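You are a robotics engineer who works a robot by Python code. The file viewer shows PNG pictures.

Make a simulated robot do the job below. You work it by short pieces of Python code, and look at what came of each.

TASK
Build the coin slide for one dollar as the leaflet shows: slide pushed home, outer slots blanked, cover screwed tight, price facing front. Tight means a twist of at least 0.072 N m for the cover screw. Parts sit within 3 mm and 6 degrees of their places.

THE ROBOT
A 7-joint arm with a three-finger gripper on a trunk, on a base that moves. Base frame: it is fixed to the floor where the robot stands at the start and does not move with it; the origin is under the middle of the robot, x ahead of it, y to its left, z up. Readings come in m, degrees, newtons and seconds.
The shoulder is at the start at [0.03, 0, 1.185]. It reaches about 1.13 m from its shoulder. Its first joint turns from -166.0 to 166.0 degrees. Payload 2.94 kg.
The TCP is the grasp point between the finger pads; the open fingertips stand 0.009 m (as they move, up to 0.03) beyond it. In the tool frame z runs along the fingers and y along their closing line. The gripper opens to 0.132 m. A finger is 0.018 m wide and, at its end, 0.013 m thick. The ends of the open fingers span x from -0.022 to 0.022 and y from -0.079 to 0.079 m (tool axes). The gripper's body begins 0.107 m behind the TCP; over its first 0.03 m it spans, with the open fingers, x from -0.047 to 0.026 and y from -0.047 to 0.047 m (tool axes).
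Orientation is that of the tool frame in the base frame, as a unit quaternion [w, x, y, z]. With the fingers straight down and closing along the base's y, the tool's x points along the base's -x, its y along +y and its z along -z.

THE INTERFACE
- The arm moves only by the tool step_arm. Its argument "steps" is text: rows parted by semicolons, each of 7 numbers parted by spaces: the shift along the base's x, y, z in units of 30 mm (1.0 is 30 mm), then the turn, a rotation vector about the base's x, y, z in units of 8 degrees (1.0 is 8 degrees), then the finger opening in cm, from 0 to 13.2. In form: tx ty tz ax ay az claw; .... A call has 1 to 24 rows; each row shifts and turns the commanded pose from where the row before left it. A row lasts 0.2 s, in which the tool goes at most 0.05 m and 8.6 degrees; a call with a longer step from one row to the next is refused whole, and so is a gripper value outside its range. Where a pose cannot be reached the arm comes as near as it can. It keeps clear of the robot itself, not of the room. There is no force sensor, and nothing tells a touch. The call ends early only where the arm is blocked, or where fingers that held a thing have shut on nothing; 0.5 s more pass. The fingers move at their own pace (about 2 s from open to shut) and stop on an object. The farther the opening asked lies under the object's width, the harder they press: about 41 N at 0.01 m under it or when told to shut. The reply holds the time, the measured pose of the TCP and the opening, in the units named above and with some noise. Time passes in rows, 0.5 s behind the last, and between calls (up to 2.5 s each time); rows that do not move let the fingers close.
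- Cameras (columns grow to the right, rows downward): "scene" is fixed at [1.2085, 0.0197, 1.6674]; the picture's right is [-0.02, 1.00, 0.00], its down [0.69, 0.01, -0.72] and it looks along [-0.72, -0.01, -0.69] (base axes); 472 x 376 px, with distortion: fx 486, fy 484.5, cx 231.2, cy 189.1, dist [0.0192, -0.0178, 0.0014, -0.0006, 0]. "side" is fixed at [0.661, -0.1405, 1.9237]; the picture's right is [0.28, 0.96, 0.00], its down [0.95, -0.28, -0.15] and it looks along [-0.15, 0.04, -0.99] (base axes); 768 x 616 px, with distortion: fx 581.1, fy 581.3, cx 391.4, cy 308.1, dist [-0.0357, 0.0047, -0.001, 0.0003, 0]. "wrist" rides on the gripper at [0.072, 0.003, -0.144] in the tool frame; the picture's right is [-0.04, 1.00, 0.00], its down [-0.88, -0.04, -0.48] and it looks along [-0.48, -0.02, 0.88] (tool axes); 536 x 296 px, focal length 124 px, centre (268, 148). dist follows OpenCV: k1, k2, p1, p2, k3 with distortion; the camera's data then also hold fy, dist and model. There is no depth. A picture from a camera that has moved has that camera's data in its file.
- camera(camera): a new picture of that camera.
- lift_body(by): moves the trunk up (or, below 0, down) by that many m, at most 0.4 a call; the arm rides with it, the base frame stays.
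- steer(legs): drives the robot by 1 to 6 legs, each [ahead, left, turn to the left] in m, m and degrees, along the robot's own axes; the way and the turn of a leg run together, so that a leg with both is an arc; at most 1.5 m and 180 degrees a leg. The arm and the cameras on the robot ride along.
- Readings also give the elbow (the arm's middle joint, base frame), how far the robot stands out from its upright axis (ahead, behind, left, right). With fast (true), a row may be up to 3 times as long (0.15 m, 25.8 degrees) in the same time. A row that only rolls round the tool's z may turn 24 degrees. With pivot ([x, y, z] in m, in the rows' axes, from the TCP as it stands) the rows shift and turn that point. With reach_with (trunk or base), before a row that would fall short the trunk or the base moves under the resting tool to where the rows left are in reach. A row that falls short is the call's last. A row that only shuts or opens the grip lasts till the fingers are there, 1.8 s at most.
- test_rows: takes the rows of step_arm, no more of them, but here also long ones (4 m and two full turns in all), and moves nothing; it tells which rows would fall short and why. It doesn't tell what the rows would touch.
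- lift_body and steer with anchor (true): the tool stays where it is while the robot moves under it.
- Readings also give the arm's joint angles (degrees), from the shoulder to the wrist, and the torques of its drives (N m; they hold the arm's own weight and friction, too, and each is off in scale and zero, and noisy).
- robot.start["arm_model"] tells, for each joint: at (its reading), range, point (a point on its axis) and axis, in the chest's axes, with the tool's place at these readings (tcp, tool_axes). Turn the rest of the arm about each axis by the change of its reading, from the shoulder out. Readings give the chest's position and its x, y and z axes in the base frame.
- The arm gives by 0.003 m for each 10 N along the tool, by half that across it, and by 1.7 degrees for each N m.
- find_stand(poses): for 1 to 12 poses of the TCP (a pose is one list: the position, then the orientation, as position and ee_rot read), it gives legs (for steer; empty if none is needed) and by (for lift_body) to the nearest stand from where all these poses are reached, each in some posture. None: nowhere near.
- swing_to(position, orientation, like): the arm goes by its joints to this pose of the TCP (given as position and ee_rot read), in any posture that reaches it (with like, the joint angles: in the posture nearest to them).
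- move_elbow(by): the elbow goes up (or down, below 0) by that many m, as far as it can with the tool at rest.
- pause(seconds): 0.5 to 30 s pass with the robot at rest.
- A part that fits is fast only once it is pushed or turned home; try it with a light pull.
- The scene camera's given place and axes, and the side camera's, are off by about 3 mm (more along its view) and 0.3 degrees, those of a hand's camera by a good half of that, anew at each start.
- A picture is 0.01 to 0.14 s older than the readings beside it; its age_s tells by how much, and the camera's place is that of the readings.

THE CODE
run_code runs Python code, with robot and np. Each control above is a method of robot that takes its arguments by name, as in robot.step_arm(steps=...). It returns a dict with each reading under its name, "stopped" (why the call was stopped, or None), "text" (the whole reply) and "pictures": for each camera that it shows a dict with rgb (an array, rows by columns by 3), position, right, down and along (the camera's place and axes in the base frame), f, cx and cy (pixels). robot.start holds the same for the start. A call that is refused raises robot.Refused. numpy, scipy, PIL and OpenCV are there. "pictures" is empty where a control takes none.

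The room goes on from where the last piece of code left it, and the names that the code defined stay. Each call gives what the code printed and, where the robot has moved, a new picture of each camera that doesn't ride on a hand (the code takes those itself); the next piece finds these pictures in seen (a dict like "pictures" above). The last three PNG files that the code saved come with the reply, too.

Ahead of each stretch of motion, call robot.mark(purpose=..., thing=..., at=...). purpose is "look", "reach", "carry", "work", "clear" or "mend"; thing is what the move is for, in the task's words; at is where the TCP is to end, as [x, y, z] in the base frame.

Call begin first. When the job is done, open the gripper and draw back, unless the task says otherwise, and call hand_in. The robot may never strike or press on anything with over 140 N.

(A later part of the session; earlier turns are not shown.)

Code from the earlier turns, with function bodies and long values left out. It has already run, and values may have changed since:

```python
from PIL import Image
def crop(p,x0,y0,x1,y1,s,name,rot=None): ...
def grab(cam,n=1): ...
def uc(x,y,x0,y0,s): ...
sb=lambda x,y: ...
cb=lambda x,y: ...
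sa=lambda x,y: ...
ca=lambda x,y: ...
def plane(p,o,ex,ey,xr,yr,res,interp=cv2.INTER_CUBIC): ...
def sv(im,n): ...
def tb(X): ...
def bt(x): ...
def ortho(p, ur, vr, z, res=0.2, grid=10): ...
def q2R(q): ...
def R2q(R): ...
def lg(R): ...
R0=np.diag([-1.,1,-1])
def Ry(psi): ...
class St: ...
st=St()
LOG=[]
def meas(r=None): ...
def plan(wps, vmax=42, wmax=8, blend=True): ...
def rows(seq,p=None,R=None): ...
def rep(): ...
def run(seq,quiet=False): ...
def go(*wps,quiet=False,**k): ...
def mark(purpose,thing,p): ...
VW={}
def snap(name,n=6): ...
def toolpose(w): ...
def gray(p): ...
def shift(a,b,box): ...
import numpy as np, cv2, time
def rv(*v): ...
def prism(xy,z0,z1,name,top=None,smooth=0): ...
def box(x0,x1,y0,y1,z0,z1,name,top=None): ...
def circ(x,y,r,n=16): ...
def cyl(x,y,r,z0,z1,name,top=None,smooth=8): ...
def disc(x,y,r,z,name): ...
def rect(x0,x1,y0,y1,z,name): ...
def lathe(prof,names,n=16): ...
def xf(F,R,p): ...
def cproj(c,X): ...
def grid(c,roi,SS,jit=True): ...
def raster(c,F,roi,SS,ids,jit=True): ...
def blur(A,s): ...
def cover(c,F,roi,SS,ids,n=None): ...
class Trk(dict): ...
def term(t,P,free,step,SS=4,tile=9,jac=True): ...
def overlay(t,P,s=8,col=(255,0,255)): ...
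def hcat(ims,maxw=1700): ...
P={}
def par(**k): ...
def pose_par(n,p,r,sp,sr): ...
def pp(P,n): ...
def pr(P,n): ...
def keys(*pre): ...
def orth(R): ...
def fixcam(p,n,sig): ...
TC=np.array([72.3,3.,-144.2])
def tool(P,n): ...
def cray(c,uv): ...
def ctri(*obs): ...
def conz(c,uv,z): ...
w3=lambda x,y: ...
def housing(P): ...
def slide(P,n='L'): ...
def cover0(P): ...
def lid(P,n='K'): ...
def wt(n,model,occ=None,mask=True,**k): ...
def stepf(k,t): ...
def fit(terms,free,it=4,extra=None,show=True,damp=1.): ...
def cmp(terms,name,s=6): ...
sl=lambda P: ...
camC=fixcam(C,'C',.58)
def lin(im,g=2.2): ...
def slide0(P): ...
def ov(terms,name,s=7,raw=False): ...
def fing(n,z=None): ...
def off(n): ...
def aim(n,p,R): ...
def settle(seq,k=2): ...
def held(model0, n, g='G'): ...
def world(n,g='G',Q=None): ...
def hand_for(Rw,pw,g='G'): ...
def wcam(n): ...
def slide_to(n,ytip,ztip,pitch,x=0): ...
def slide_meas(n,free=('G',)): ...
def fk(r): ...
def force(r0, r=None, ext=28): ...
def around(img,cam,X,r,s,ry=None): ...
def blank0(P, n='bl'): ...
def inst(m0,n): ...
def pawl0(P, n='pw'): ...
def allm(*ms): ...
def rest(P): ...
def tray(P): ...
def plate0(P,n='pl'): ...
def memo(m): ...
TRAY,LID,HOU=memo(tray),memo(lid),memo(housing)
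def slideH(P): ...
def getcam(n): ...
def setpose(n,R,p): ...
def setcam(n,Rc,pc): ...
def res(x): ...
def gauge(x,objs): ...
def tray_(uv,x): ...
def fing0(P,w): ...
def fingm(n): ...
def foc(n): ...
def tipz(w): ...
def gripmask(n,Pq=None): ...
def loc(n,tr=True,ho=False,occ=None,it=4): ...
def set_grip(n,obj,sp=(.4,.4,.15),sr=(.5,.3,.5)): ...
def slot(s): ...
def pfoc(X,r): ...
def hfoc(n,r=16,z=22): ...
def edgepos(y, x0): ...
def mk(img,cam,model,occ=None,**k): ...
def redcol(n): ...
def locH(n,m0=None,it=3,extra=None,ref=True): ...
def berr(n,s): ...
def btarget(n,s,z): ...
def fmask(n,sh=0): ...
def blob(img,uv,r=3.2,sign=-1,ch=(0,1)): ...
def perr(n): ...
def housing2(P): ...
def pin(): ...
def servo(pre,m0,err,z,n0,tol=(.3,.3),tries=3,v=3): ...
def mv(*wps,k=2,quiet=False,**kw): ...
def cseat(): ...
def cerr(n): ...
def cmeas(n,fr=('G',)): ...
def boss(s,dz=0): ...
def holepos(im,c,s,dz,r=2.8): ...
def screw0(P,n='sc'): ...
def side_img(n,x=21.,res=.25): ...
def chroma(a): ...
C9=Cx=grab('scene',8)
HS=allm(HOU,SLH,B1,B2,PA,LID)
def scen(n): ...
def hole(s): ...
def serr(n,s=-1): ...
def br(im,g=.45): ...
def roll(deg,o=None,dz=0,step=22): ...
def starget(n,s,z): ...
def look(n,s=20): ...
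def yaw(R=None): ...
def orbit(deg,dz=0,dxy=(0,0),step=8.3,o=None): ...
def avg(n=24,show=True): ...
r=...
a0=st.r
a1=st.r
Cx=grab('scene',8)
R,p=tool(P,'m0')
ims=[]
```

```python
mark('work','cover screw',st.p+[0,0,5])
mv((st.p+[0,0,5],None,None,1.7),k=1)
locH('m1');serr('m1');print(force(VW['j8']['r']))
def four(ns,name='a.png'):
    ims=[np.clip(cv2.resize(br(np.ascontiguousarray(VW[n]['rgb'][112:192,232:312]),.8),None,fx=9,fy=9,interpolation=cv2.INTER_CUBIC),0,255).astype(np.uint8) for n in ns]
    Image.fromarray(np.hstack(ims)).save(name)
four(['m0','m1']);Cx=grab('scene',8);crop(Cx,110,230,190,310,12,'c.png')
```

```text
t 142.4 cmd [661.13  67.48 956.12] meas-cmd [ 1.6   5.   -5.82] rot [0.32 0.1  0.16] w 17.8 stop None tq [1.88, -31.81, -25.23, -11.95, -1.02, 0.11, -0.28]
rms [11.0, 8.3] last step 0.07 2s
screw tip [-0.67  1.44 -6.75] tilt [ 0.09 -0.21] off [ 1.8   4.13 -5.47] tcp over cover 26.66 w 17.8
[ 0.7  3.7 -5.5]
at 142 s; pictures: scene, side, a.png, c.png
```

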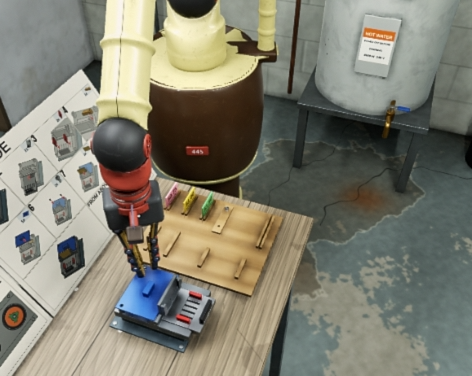

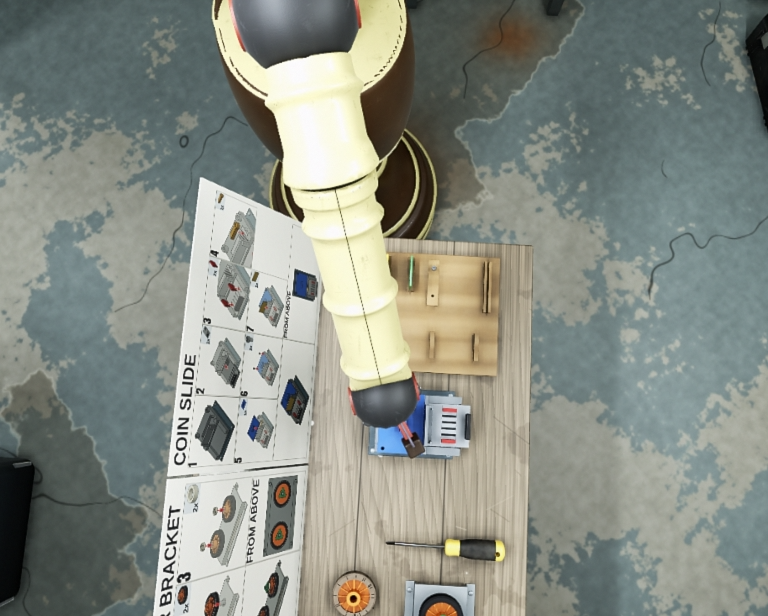

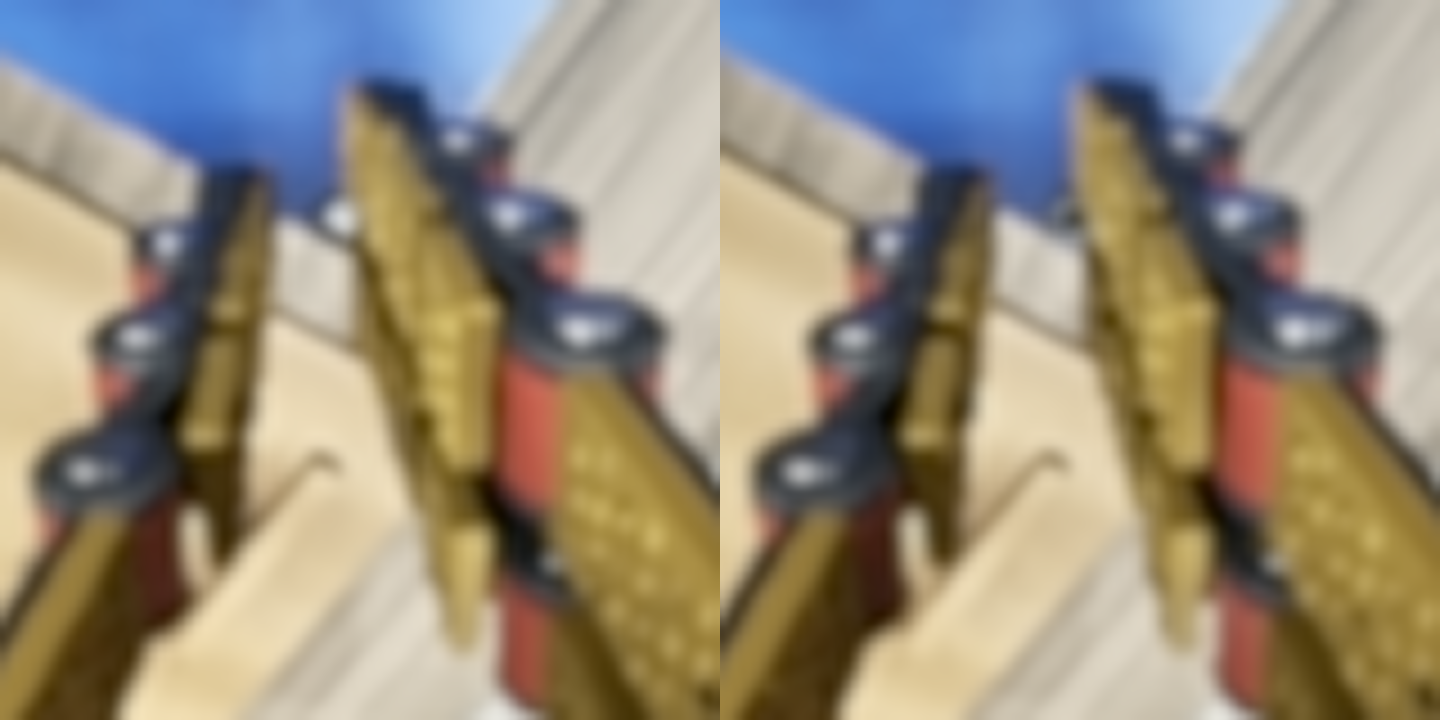

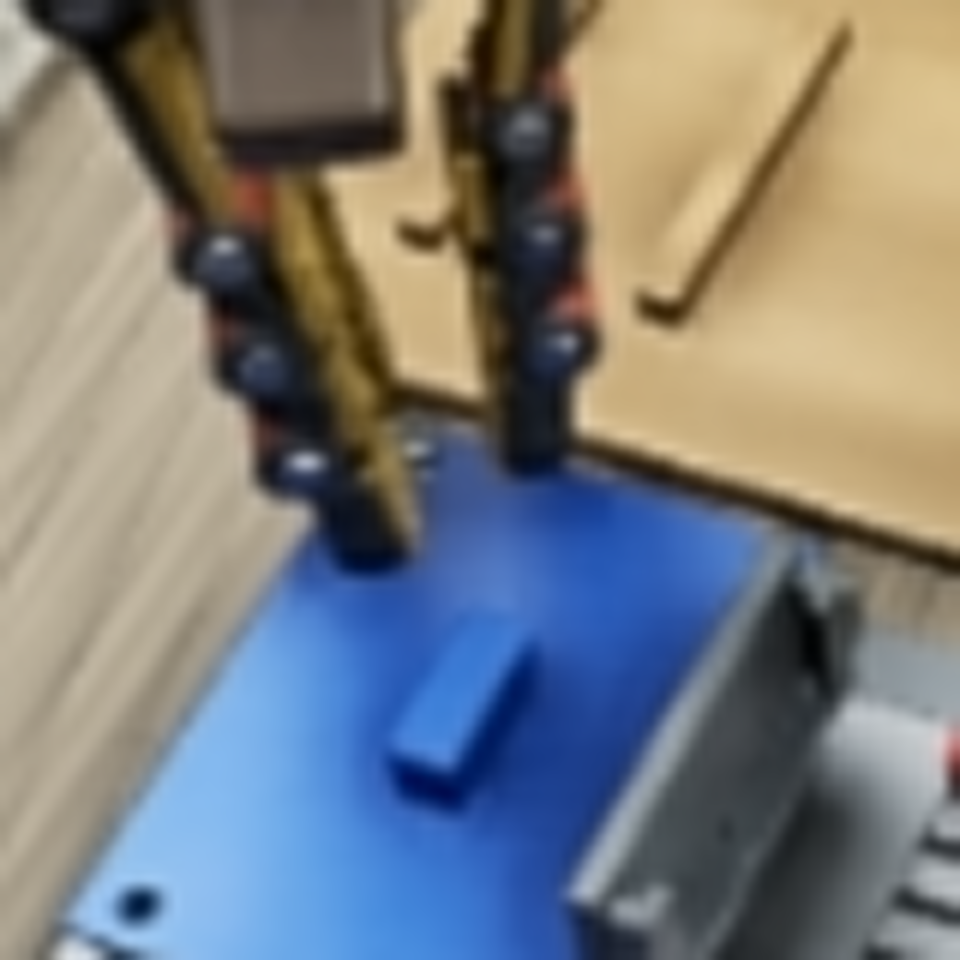

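```python
mark('mend','cover screw',st.p+[0,0,3])
mv((st.p+[0,0,3],None,36,1.5),k=1)
locH('m2');serr('m2');print(force(VW['j8']['r']))
four(['m1','m2']);Cx=grab('scene',8);crop(Cx,110,230,190,310,12,'c.png')
```

```text
t 143.6 cmd [661.13  67.48 959.12] meas-cmd [ 2.56  1.63 -0.42] rot [-0.14 -0.26  0.05] w 35.8 stop None tq [-1.39, -28.97, -23.49, -11.14, -0.4, -0.45, -0.31]
rms [10.2, 7.7] last step 0.06 2s
screw tip [-0.55 -0.14  0.59] tilt [-0.13  0.11] off [ 1.78  2.74 -1.14] tcp over cover 33.99 w 35.8
[-0.2  0.  -0.6]
at 144 s; pictures: scene, side, a.png, c.png
```

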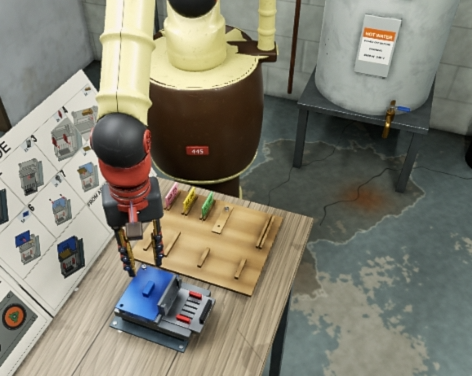

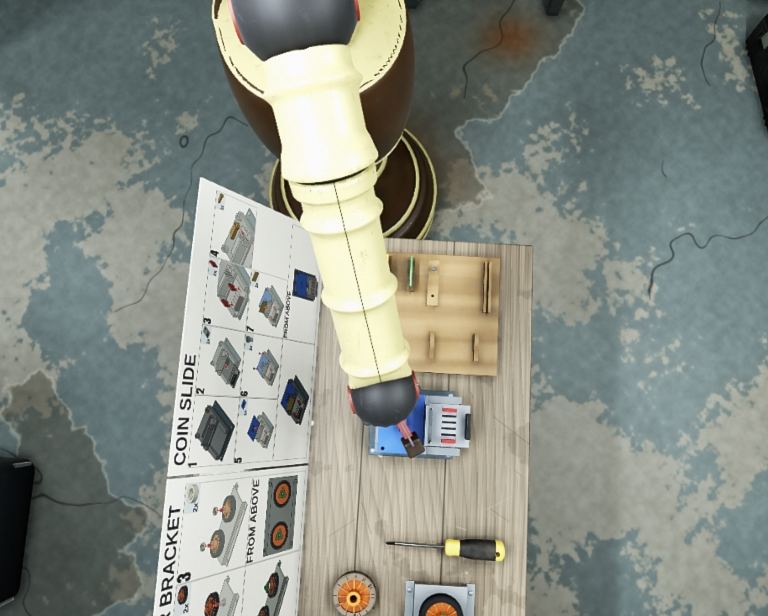

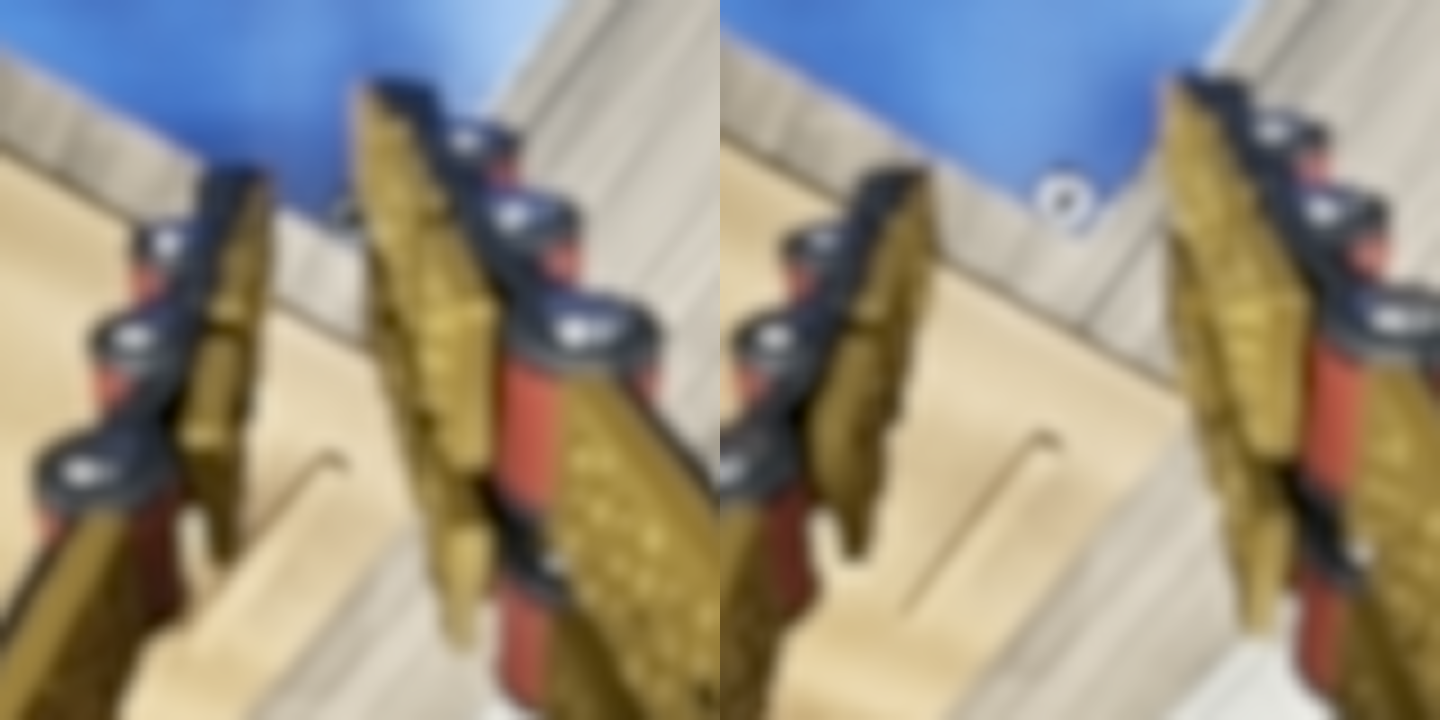

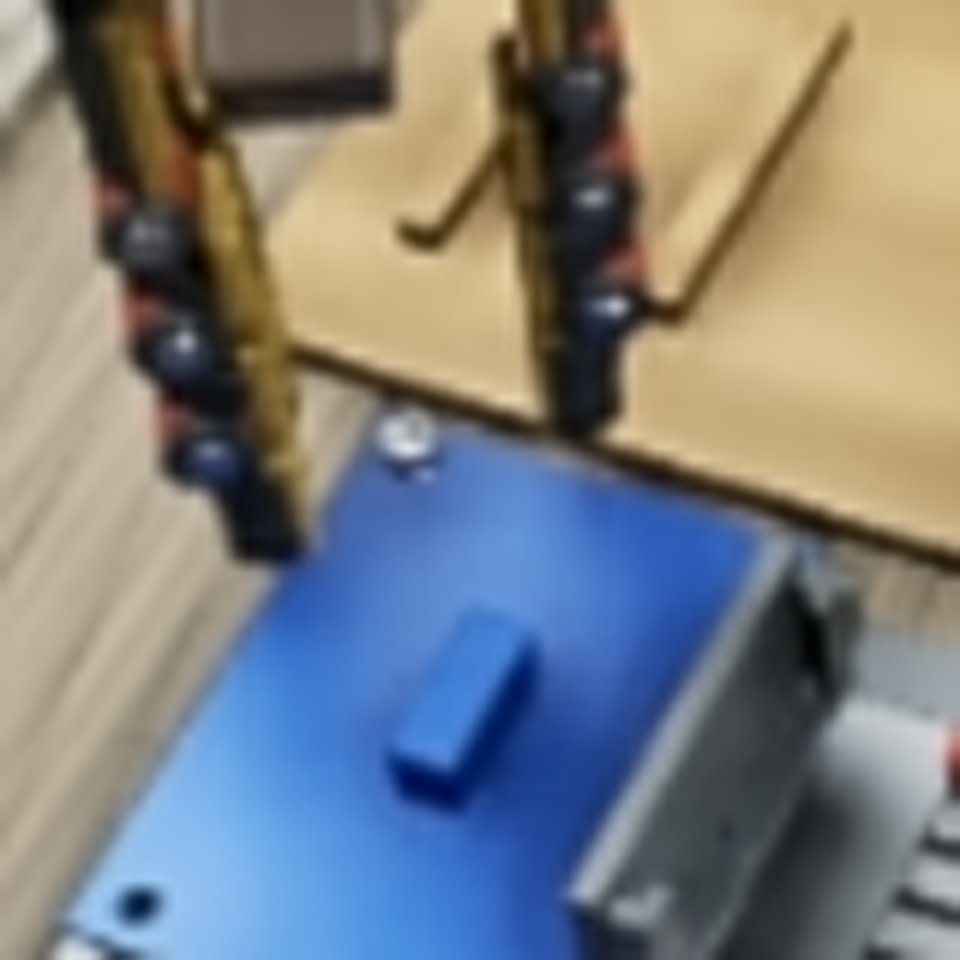

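```python
par(zA=(7,3),zB=(8,3))
def SC(s):
    k='zA' if s<0 else 'zB'
    return lambda P: xf(lathe([(-P[k],0),(-P[k],2.5),(-min(P[k]-.01,3.7),2.5),(-min(P[k]-.01,3.7),4.75),(-1,4.75),(0,3.75),(0,2.0),(0,0)],[k+a for a in('b','sh','u','side','top','top','x')]),np.eye(3),hole(s)+[0,0,P[k]])
def headz(s,Cx=None,name='a.png'):
    Cx=Cx or grab('scene',12);c=camC(P);k='zA' if s<0 else 'zB'
    # bright centroid in the red channel
    I=lin(Cx['rgb'],2.25)[...,0];uv=cproj(c,hole(s)+[0,0,P[k]])[0]
    for _ in range(4):
        Y,X=np.mgrid[int(uv[1])-5:int(uv[1])+7,int(uv[0])-5:int(uv[0])+7];w=np.clip(3.6-np.hypot(X-uv[0],Y-uv[1]),0,1);v=I[Y,X];v=np.clip(v-.25*v[w>0].max(),0,None)*w
        uv=np.array([(X*v).sum(),(Y*v).sum()])/v.sum()
    h0=blob(C9,cproj(c,boss(s,2.5))[0],2.8,ch=(1,2));a=cproj(c,hole(s))[0];d=cproj(c,hole(s)+[0,0,1])[0]-a
    print('head uv',uv.round(2),'hole uv',h0.round(2),'model',a.round(2),'px/mm',d.round(3),'height %.2f (by hole %.2f)'%((uv-a)@d/(d@d),(uv-h0)@d/(d@d)))
    t=mk(Cx,camC,allm(LID,SC(s)),focus=pfoc(hole(s)+[0,0,3],6));ov([t],name,24,raw=True);return Cx
C10=headz(-1)
print(holepos(C10,camC(P),1,2.5),holepos(C9,camC(P),1,2.5))
t=wt('m2',allm(HS,SC(-1)),mask=False,focus=pfoc(hole(-1)+[0,0,3],6));ov([t],'b.png',24,raw=True)
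```

```text
head uv [143.29 265.98] hole uv [144.23 268.03] model [143.99 268.06] px/mm [-0.066 -0.322] height 6.65 (by hole 6.69)
[-0.52 -0.09] [-0.52 -0.1 ]
at 144 s; pictures: a.png, b.png
```

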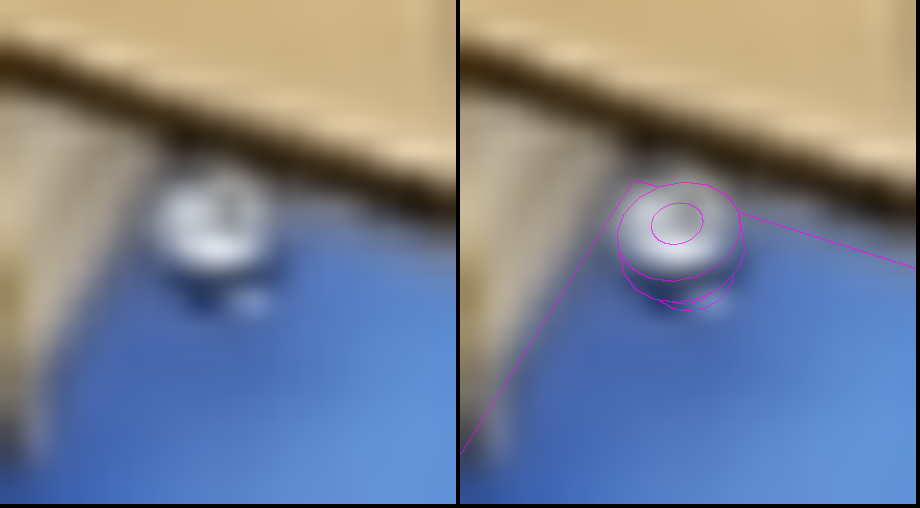

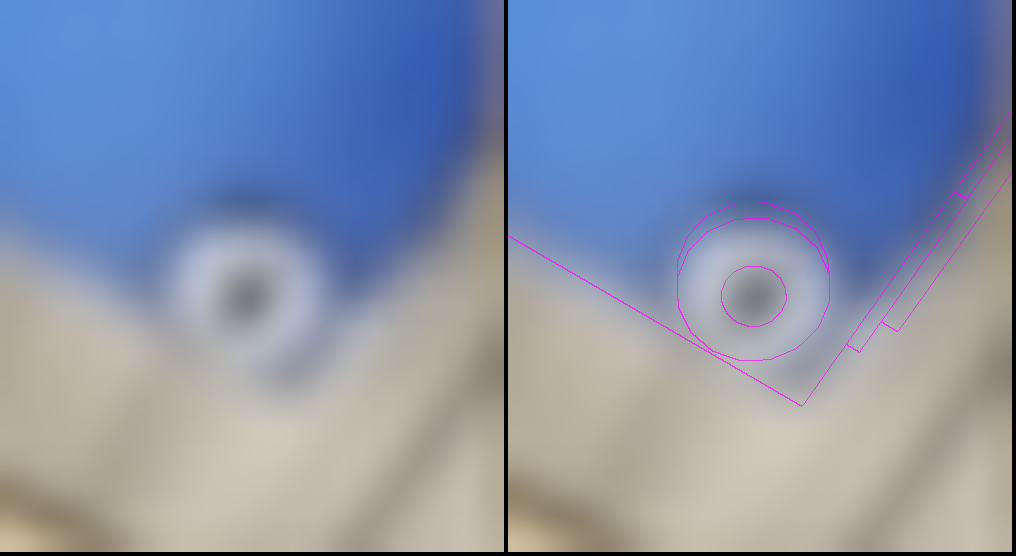

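```python
DV=np.array([-.25,.7,0])
def const(n): return off(n)[0]-tool(P,n)[0]@R0@DV
print([ (n,const(n).round(2)) for n in('j7','j8','k0','k1','m2')], yaw())
GP=np.array([-6.4,-.15,0]);ECC=GP+DV
OFF=np.array([1.25,3.2,-1.2])
def pose_at(s,R,h): return hole(s)+[0,0,h]-OFF-R@R0@ECC
def inhand(n,s):
    R,p=tool(P,n);g=(R@R0).T@(hole(s)-p);print(n,'hole in hand',g.round(2),'want',GP[:2],'const',const(n).round(2),'w',VW[n]['w'],'j7',VW[n]['r']['joint angles'][6]);return g
def rz(R,d): return R@rv(0,0,-d)
tot=182-yaw();R1=rz(st.R,tot);p1=pose_at(-1,R1,27.9);p0=st.p.copy();Ra=st.R.copy()
seq=[(p0+[0,0,-1.*(i+1)],rz(Ra,8*(i+1)),16) for i in range(3)]
n=int(np.ceil((tot-48)/22.5))
seq+=[(seq[2][0],rz(Ra,24+(tot-48)*(i+1)/n),16) for i in range(n)]
pm=seq[-1][0]
seq+=[(pm+(p1-pm)*(i+1)/3,rz(Ra,tot-24+8*(i+1)),16) for i in range(3)]
print(len(seq),robot.test_rows(steps=rows(seq))['text'])
mark('reach','cover screw',p1)
run(settle(seq,1))
locH('m3');inhand('m3',-1);r_free=st.r
t=wt('m3',allm(HS,SC(-1)),mask=False,focus=hfoc('m3',12));ov([t],'b.png',24,raw=True)
```

```text
[('j7', array([ 1.92,  3.48, -1.64])), ('j8', array([ 1.8 ,  3.81, -1.45])), ('k0', array([ 1.43,  3.06, -1.76])), ('k1', array([ 1.15,  3.33, -1.12])), ('m2', array([ 1.18,  3.18, -1.14]))] -145.56019837799502
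19 every row is in reach
t 147.8 cmd [656.59  66.   953.09] meas-cmd [ 1.07  2.8  -3.29] rot [ 0.16 -0.23  0.06] w 15.7 stop None tq [-0.91, -28.05, -22.81, -11.43, -0.36, -0.59, -0.16]
rms [14.7, 9.7] last step 0.13 1s
m3 hole in hand [ -5.17  -0.77 -25.7 ] want [-6.4  -0.15] const [ 2.51  2.6  -3.4 ] w 15.7 j7 -166.3
at 148 s; pictures: scene, side, b.png
```

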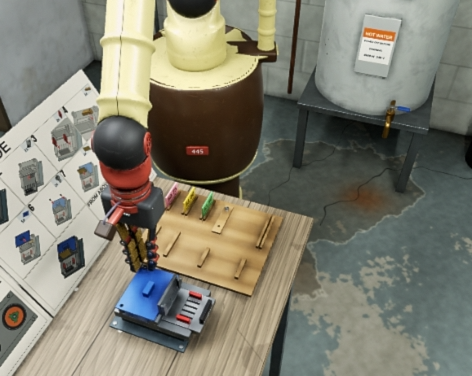

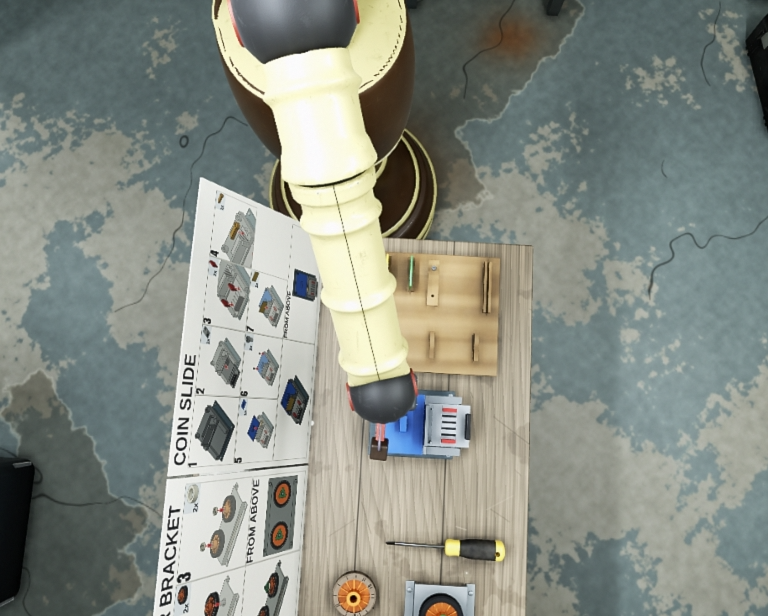

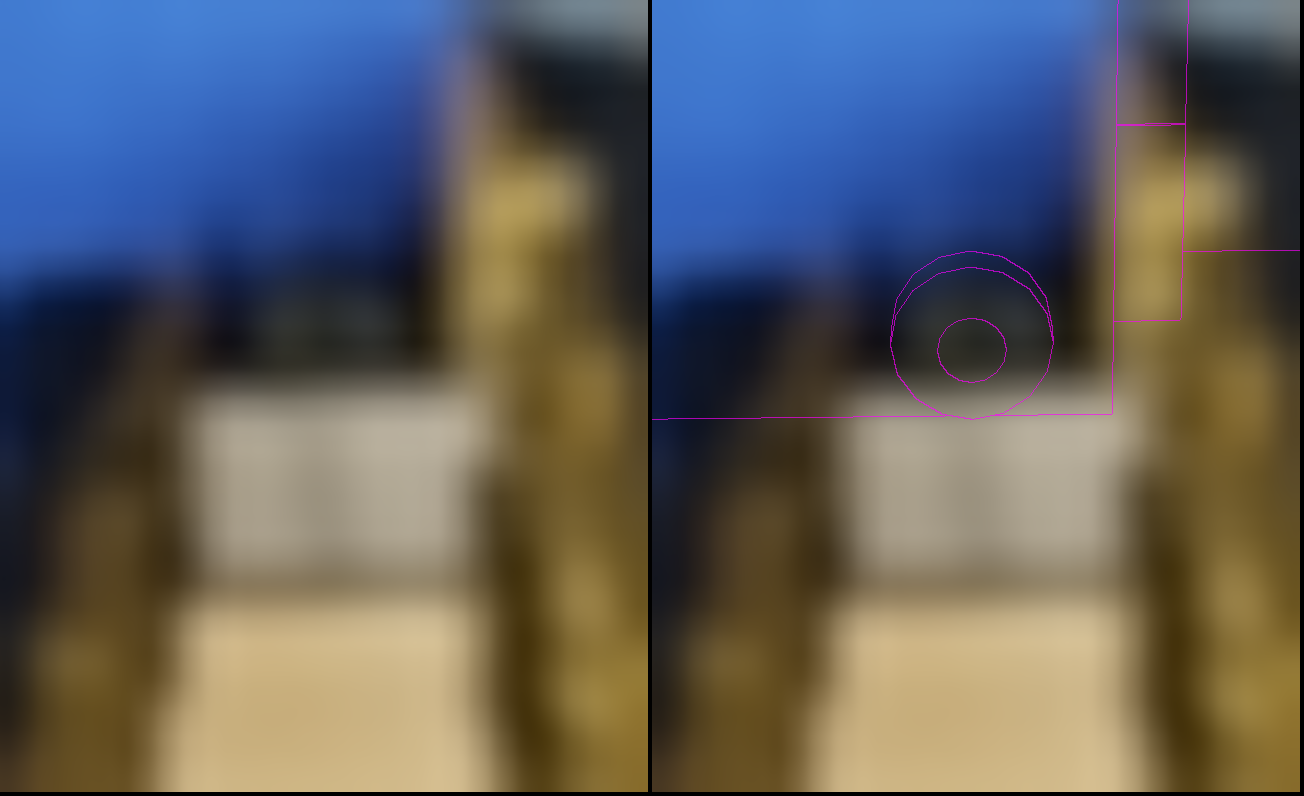

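```python
mark('work','cover screw',st.p+[-.9,.5,1.5])
p1=st.p+[-.9,.5,1.5]
run([(p1,st.R,16),(p1,st.R,3)])
locH('m4');inhand('m4',-1);print(force(r_free))
t=wt('m4',allm(HS,SC(-1)),mask=False,focus=hfoc('m4',12));t['raw']=br(t['raw'],.7);ov([t],'b.png',24,raw=True);four(['m3','m4'])
```

```text
t 149.2 cmd [655.69  66.5  954.59] meas-cmd [ 2.09  2.24 -3.09] rot [-0.02  0.09 -0.05] w 8.7 stop None tq [-3.72, -27.66, -22.85, -11.05, 0.24, -0.4, -0.37]
rms [14.1, 8.8] last step 0.06 1s
m4 hole in hand [ -7.14  -0.37 -27.78] want [-6.4  -0.15] const [ 1.56  2.49 -2.78] w 8.7 j7 -166.0
[ 1.5 -2.8 -0.2]
at 149 s; pictures: scene, side, b.png, a.png
```

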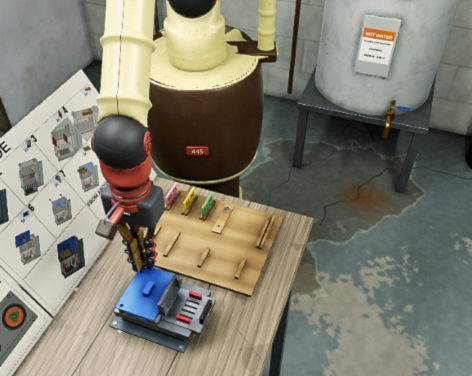

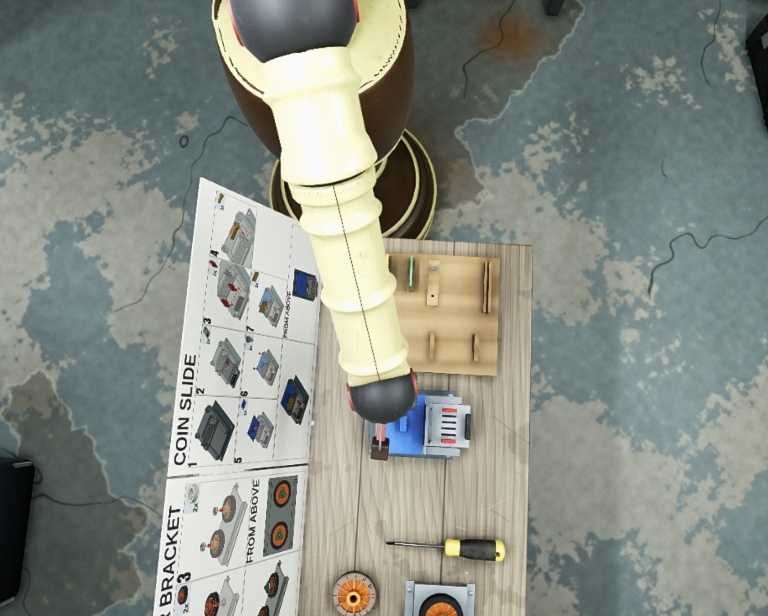

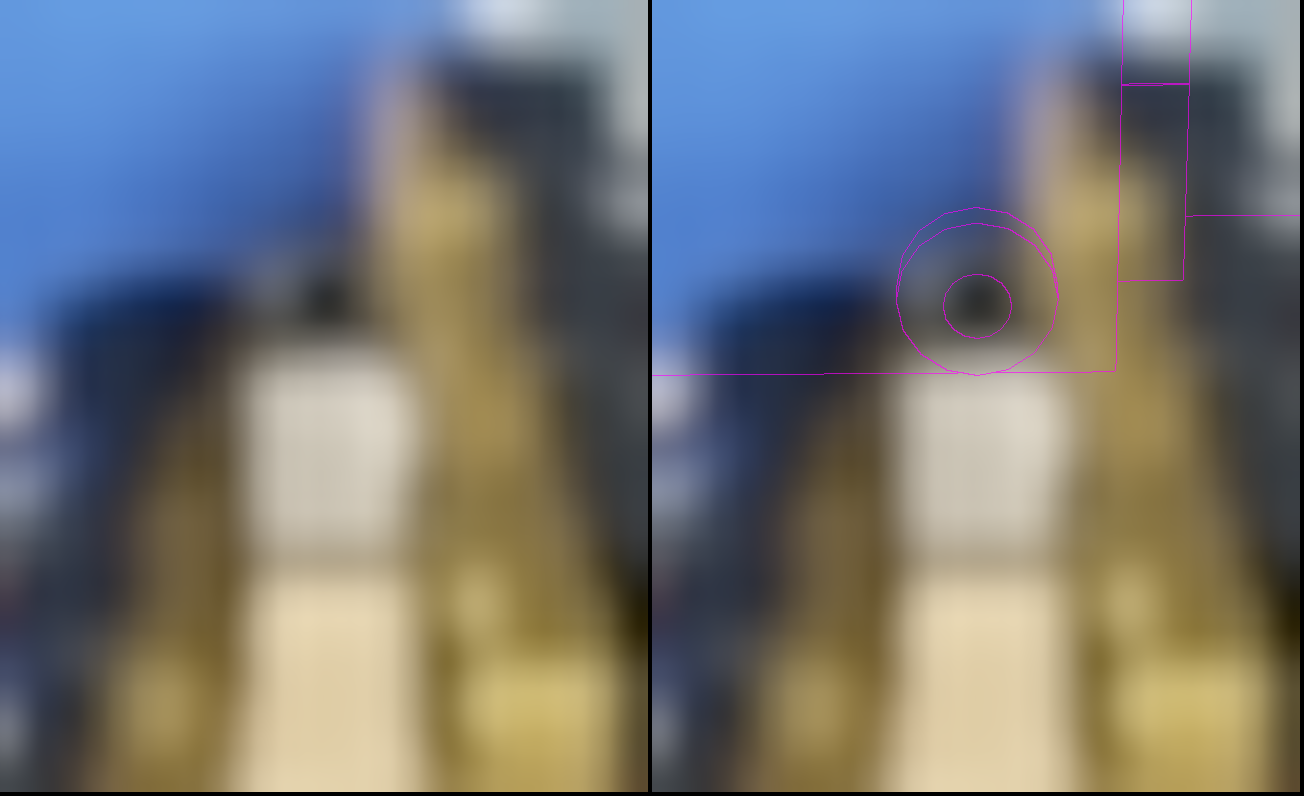

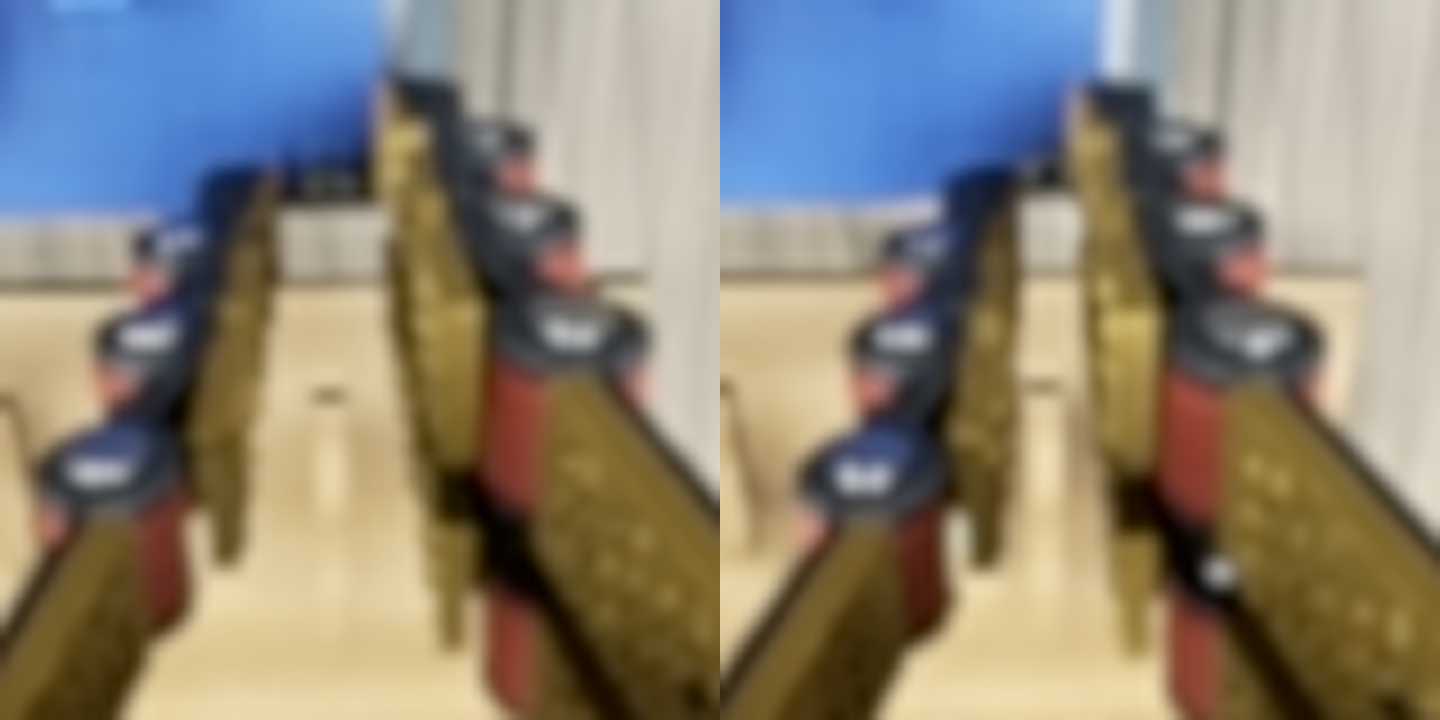

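```python
ECC=np.array([-7.14,-.37,0])+DV
seq=orbit(-180,-1.2,(.3,-.8));mark('work','cover screw',seq[-1][0])
run(seq)
locH('m5');inhand('m5',-1);print(force(r_free))
t=wt('m5',allm(HS,SC(-1)),mask=False,focus=hfoc('m5',12));t['raw']=br(t['raw'],.7);ov([t],'b.png',24,raw=True)
```

```text
t 154.0 cmd [670.78  65.56 953.39] meas-cmd [ 2.91  2.8  -1.29] rot [ 0.3   0.26 -0.05] w 8.7 stop None tq [0.07, -28.06, -24.65, -12.84, -0.82, -1.77, -0.32]
rms [24.7, 8.9] last step 0.44 1s
m5 hole in hand [ -7.51   0.86 -29.05] want [-6.4  -0.15] const [ 1.6   1.98 -0.37] w 8.7 j7 13.0
[-4.3  0.9  1.1]
at 154 s; pictures: scene, side, b.png
```

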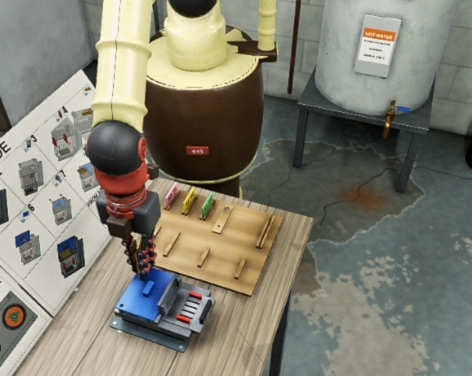

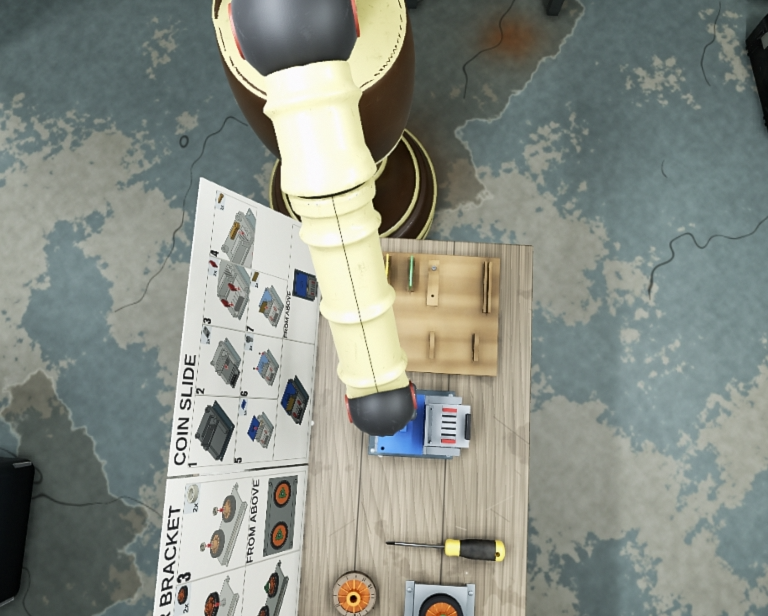

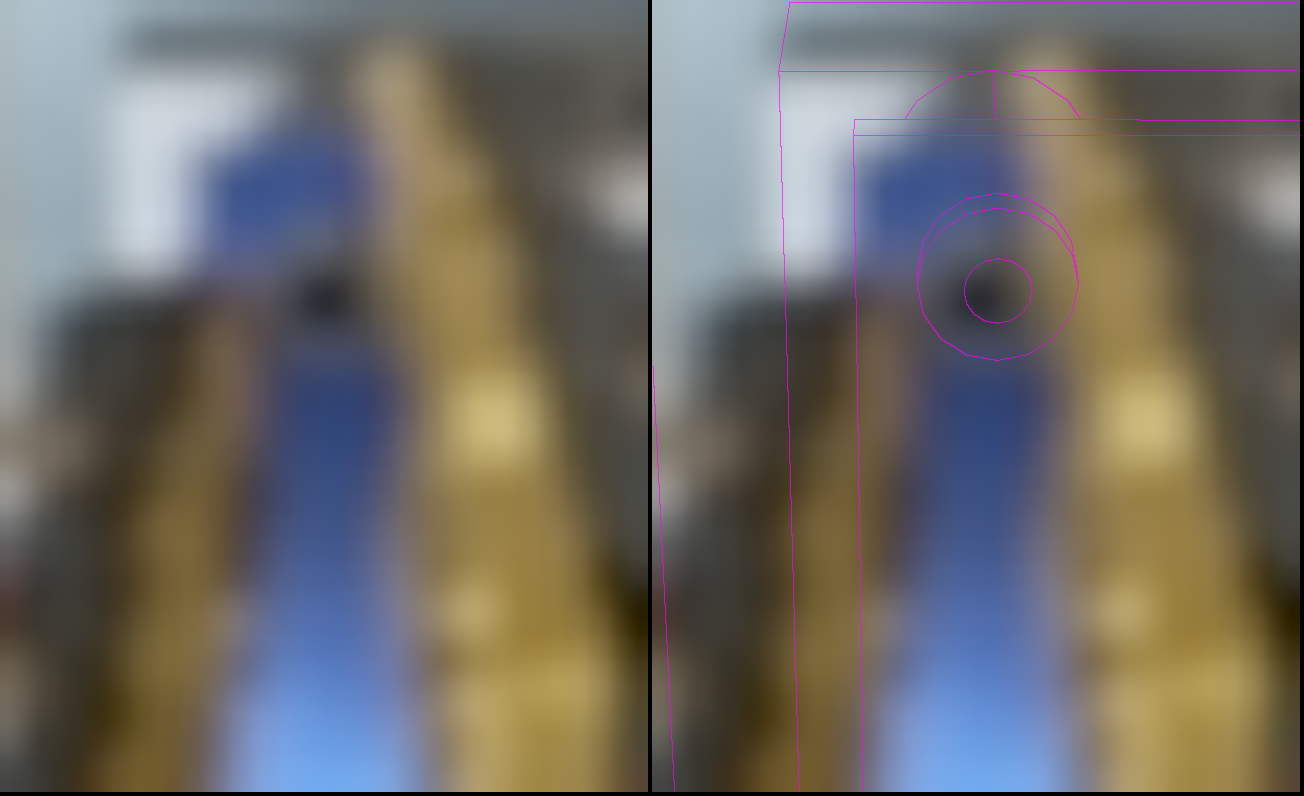

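```python
seq=orbit(-155,-.8,(-.6,.0));mark('work','cover screw',seq[-1][0])
run(seq)
locH('m6');inhand('m6',-1);print(force(VW['m2']['r']))
t=wt('m6',allm(HS,SC(-1)),mask=False,focus=hfoc('m6',12));t['raw']=br(t['raw'],.7);ov([t],'b.png',24,raw=True)
for n in('k2','k3','l0','l1','m0','m1','m2','m3','m4','m5','m6'):
    w=VW[n];print(n,'vis',(tool(P,n)[1]-hole(-1)).round(2),'fk',(tb(fk(w['r'])[2])-hole(-1)).round(2),'cam',(tb(w['position'])-w['tR']@TC-hole(-1)).round(2),'meas',(w['mp']-hole(-1)).round(2))
```

```text
t 158.1 cmd [656.05  62.57 952.6 ] meas-cmd [ 1.49  2.91 -1.2 ] rot [ 0.22  0.04 -0.23] w 8.7 stop None tq [-1.14, -25.77, -21.25, -10.27, -0.39, -0.78, -0.43]
rms [11.7, 10.4] last step 0.08 2s
m6 hole in hand [ -7.69   0.31 -27.13] want [-6.4  -0.15] const [ 1.    3.51 -1.47] w 8.7 j7 168.6
[-1.1 -0.3  5.1]
k2 vis [ 0.6  -1.3  27.53] fk [-60.5  213.8   29.84] cam [ 1.32 -0.64 27.76] meas [ 1.52 -1.61 26.81]
k3 vis [ 0.74 -1.42 27.46] fk [-61.02 213.9   30.43] cam [ 2.58 -1.43 27.97] meas [ 1.65 -1.67 26.81]
l0 vis [-0.64  0.01 26.55] fk [-62.45 213.71  30.61] cam [-0.06  0.16 27.31] meas [-0.48 -1.35 27.11]
l1 vis [-1.22  1.74 26.15] fk [-63.84 215.17  30.2 ] cam [ 0.05  1.72 26.65] meas [-1.88  1.76 26.71]
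m0 vis [-0.61  1.31 26.  ] fk [-64.42 214.82  29.76] cam [ 0.5   0.11 26.94] meas [-1.84  1.66 26.71]
m1 vis [-1.57  2.72 26.66] fk [-64.04 216.    30.67] cam [-0.16  2.67 28.14] meas [-1.77  3.59 26.31]
m2 vis [-1.59  1.33 33.99] fk [-64.32 215.02  35.77] cam [-0.86  2.24 33.99] meas [-0.81  0.22 34.71]
m3 vis [-5.14 -0.98 25.7 ] fk [-68.18 211.55  28.76] cam [-4.41  0.06 25.57] meas [-6.85 -0.08 25.81]
m4 vis [-6.98 -0.59 27.81] fk [-69.47 211.13  29.77] cam [-6.   -0.87 28.96] meas [-6.72 -0.14 27.51]
m5 vis [ 7.6  -0.66 29.03] fk [-54.78 217.67  31.62] cam [ 9.32 -0.31 28.35] meas [ 9.19 -0.53 28.11]
m6 vis [-6.91 -3.31 27.14] fk [-66.94 209.49  31.25] cam [-6.4  -2.52 28.51] meas [-6.96 -3.4  27.41]
at 158 s; pictures: scene, side, b.png
```

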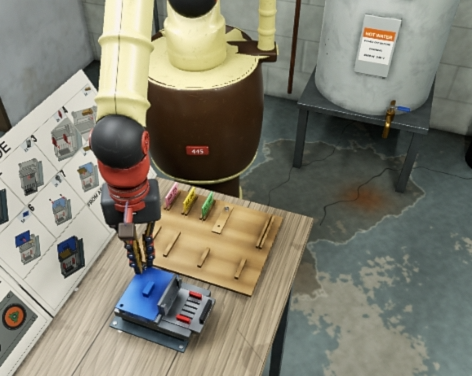

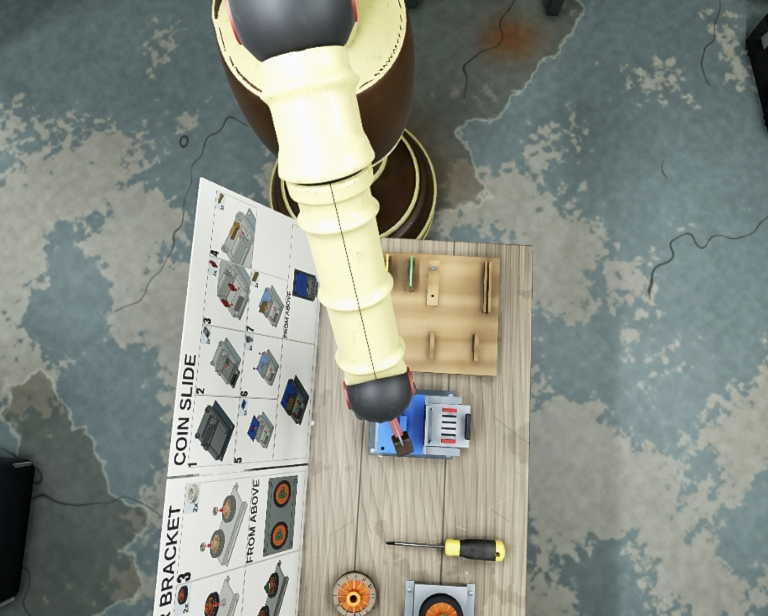

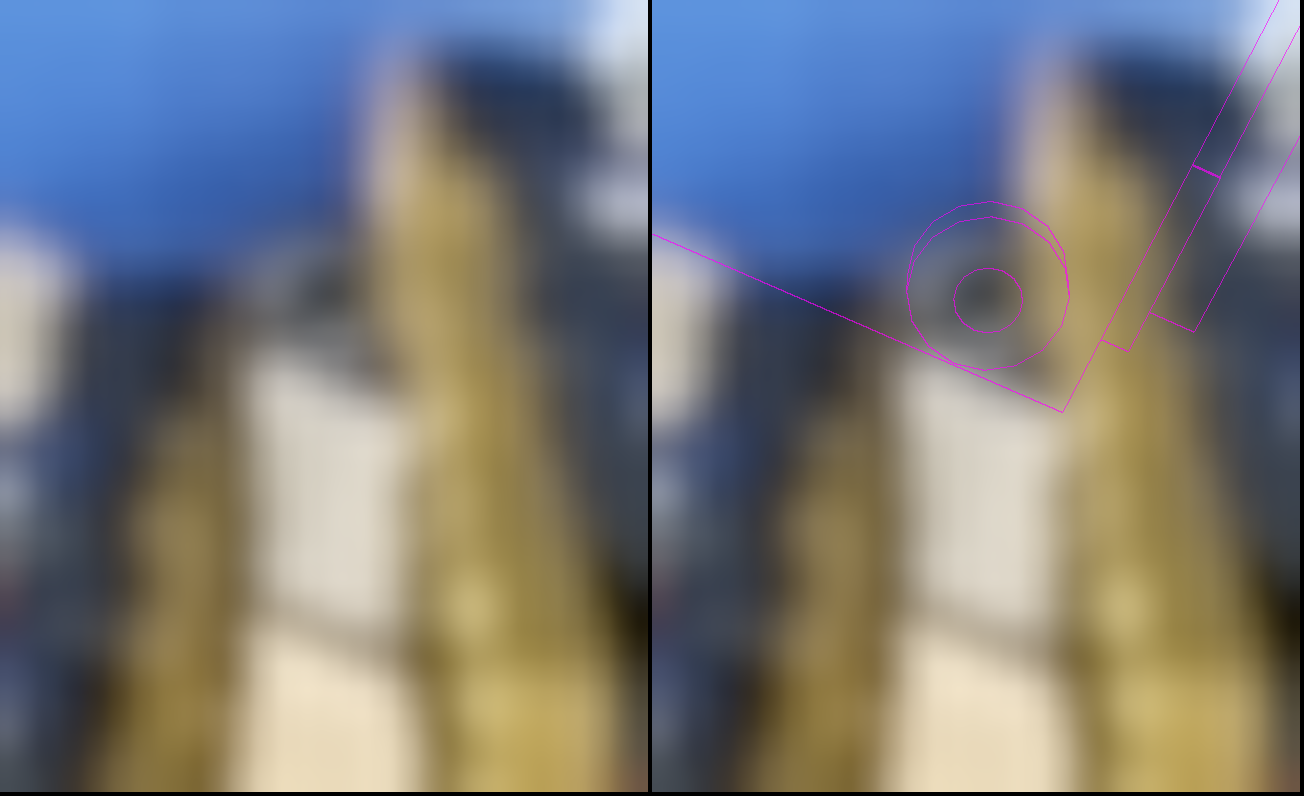

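```python
OFF=np.array([1.4,3.2,-2.3]);cnt=[0]
def nm(): cnt[0]+=1;return 'n%d'%cnt[0]
def show(n,s,name='b.png'):
    t=wt(n,allm(HS,SC(s)),mask=False,focus=hfoc(n,14));t['raw']=br(t['raw'],.7);ov([t],name,16,raw=True)
def back(s,h,y1=182,hl=28.3,o=28):
    tot=y1-yaw();Ra=st.R.copy();R1=rz(Ra,tot);p1=pose_at(s,R1,h);pm=st.p.copy();pm[2]=pose_at(s,R1,hl)[2]
    mark('reach','cover screw',p1)
    n=int(np.ceil((tot-16)/23.5));pe=np.r_[p1[:2],pm[2]]
    seq=[(pm,Ra,o),(pm,Ra,o)]+[(pm,rz(Ra,(tot-16)*(i+1)/n),o) for i in range(n)]+[(pm+(pe-pm)*(i+1)/2,rz(Ra,tot-16+8*(i+1)),o) for i in range(2)]
    run(seq);n=nm();locH(n);g=inhand(n,s);show(n,s);back.free=st.r;return n,g
print(rows([(st.p+[0,0,2],st.R,28),(st.p+[0,0,2],st.R,28)]))
```

```text
0.00000 0.00000 0.06667 0.00000 0.00000 0.00000 2.80000; 0.00000 0.00000 0.00000 0.00000 0.00000 0.00000 2.80000
at 158 s; pictures: none, as the robot has not moved
```

```python
ECC=GP+DV
def back(s,h,y1=182,hl=28.3,o=28):
    global ECC
    ECC=GP+DV
    tot=(y1-yaw());Ra=st.R.copy();R1=rz(Ra,tot);p1=pose_at(s,R1,h);pm=st.p.copy();pm[2]=pose_at(s,R1,hl)[2]
    mark('reach','cover screw',p1)
    n=int(np.ceil((tot-16)/23.5))
    seq=[(pm,Ra,14),(pm,Ra,o)]+[(pm,rz(Ra,(tot-16)*(i+1)/n),o) for i in range(n)]+[(pm+(p1-pm)*(i+1)/2,rz(Ra,tot-16+8*(i+1)),16) for i in range(2)]
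    run(settle(seq,1));n=nm();locH(n);g=inhand(n,s);show(n,s);back.free=st.r;return n,g
P['zA']=6.5
n,g=back(-1,27.2)
```

```text
t 162.6 cmd [656.44  66.   953.49] meas-cmd [ 0.95  3.56 -1.59] rot [-0.11 -0.05  0.29] w 16.5 stop None tq [-1.37, -27.5, -23.47, -11.84, -0.27, -0.49, -0.33]
rms [14.0, 8.8] last step 0.43 1s
n1 hole in hand [ -6.35  -0.78 -27.58] want [-6.4  -0.15] const [ 1.48  2.59 -1.92] w 16.5 j7 -166.4
at 163 s; pictures: scene, side, b.png
```

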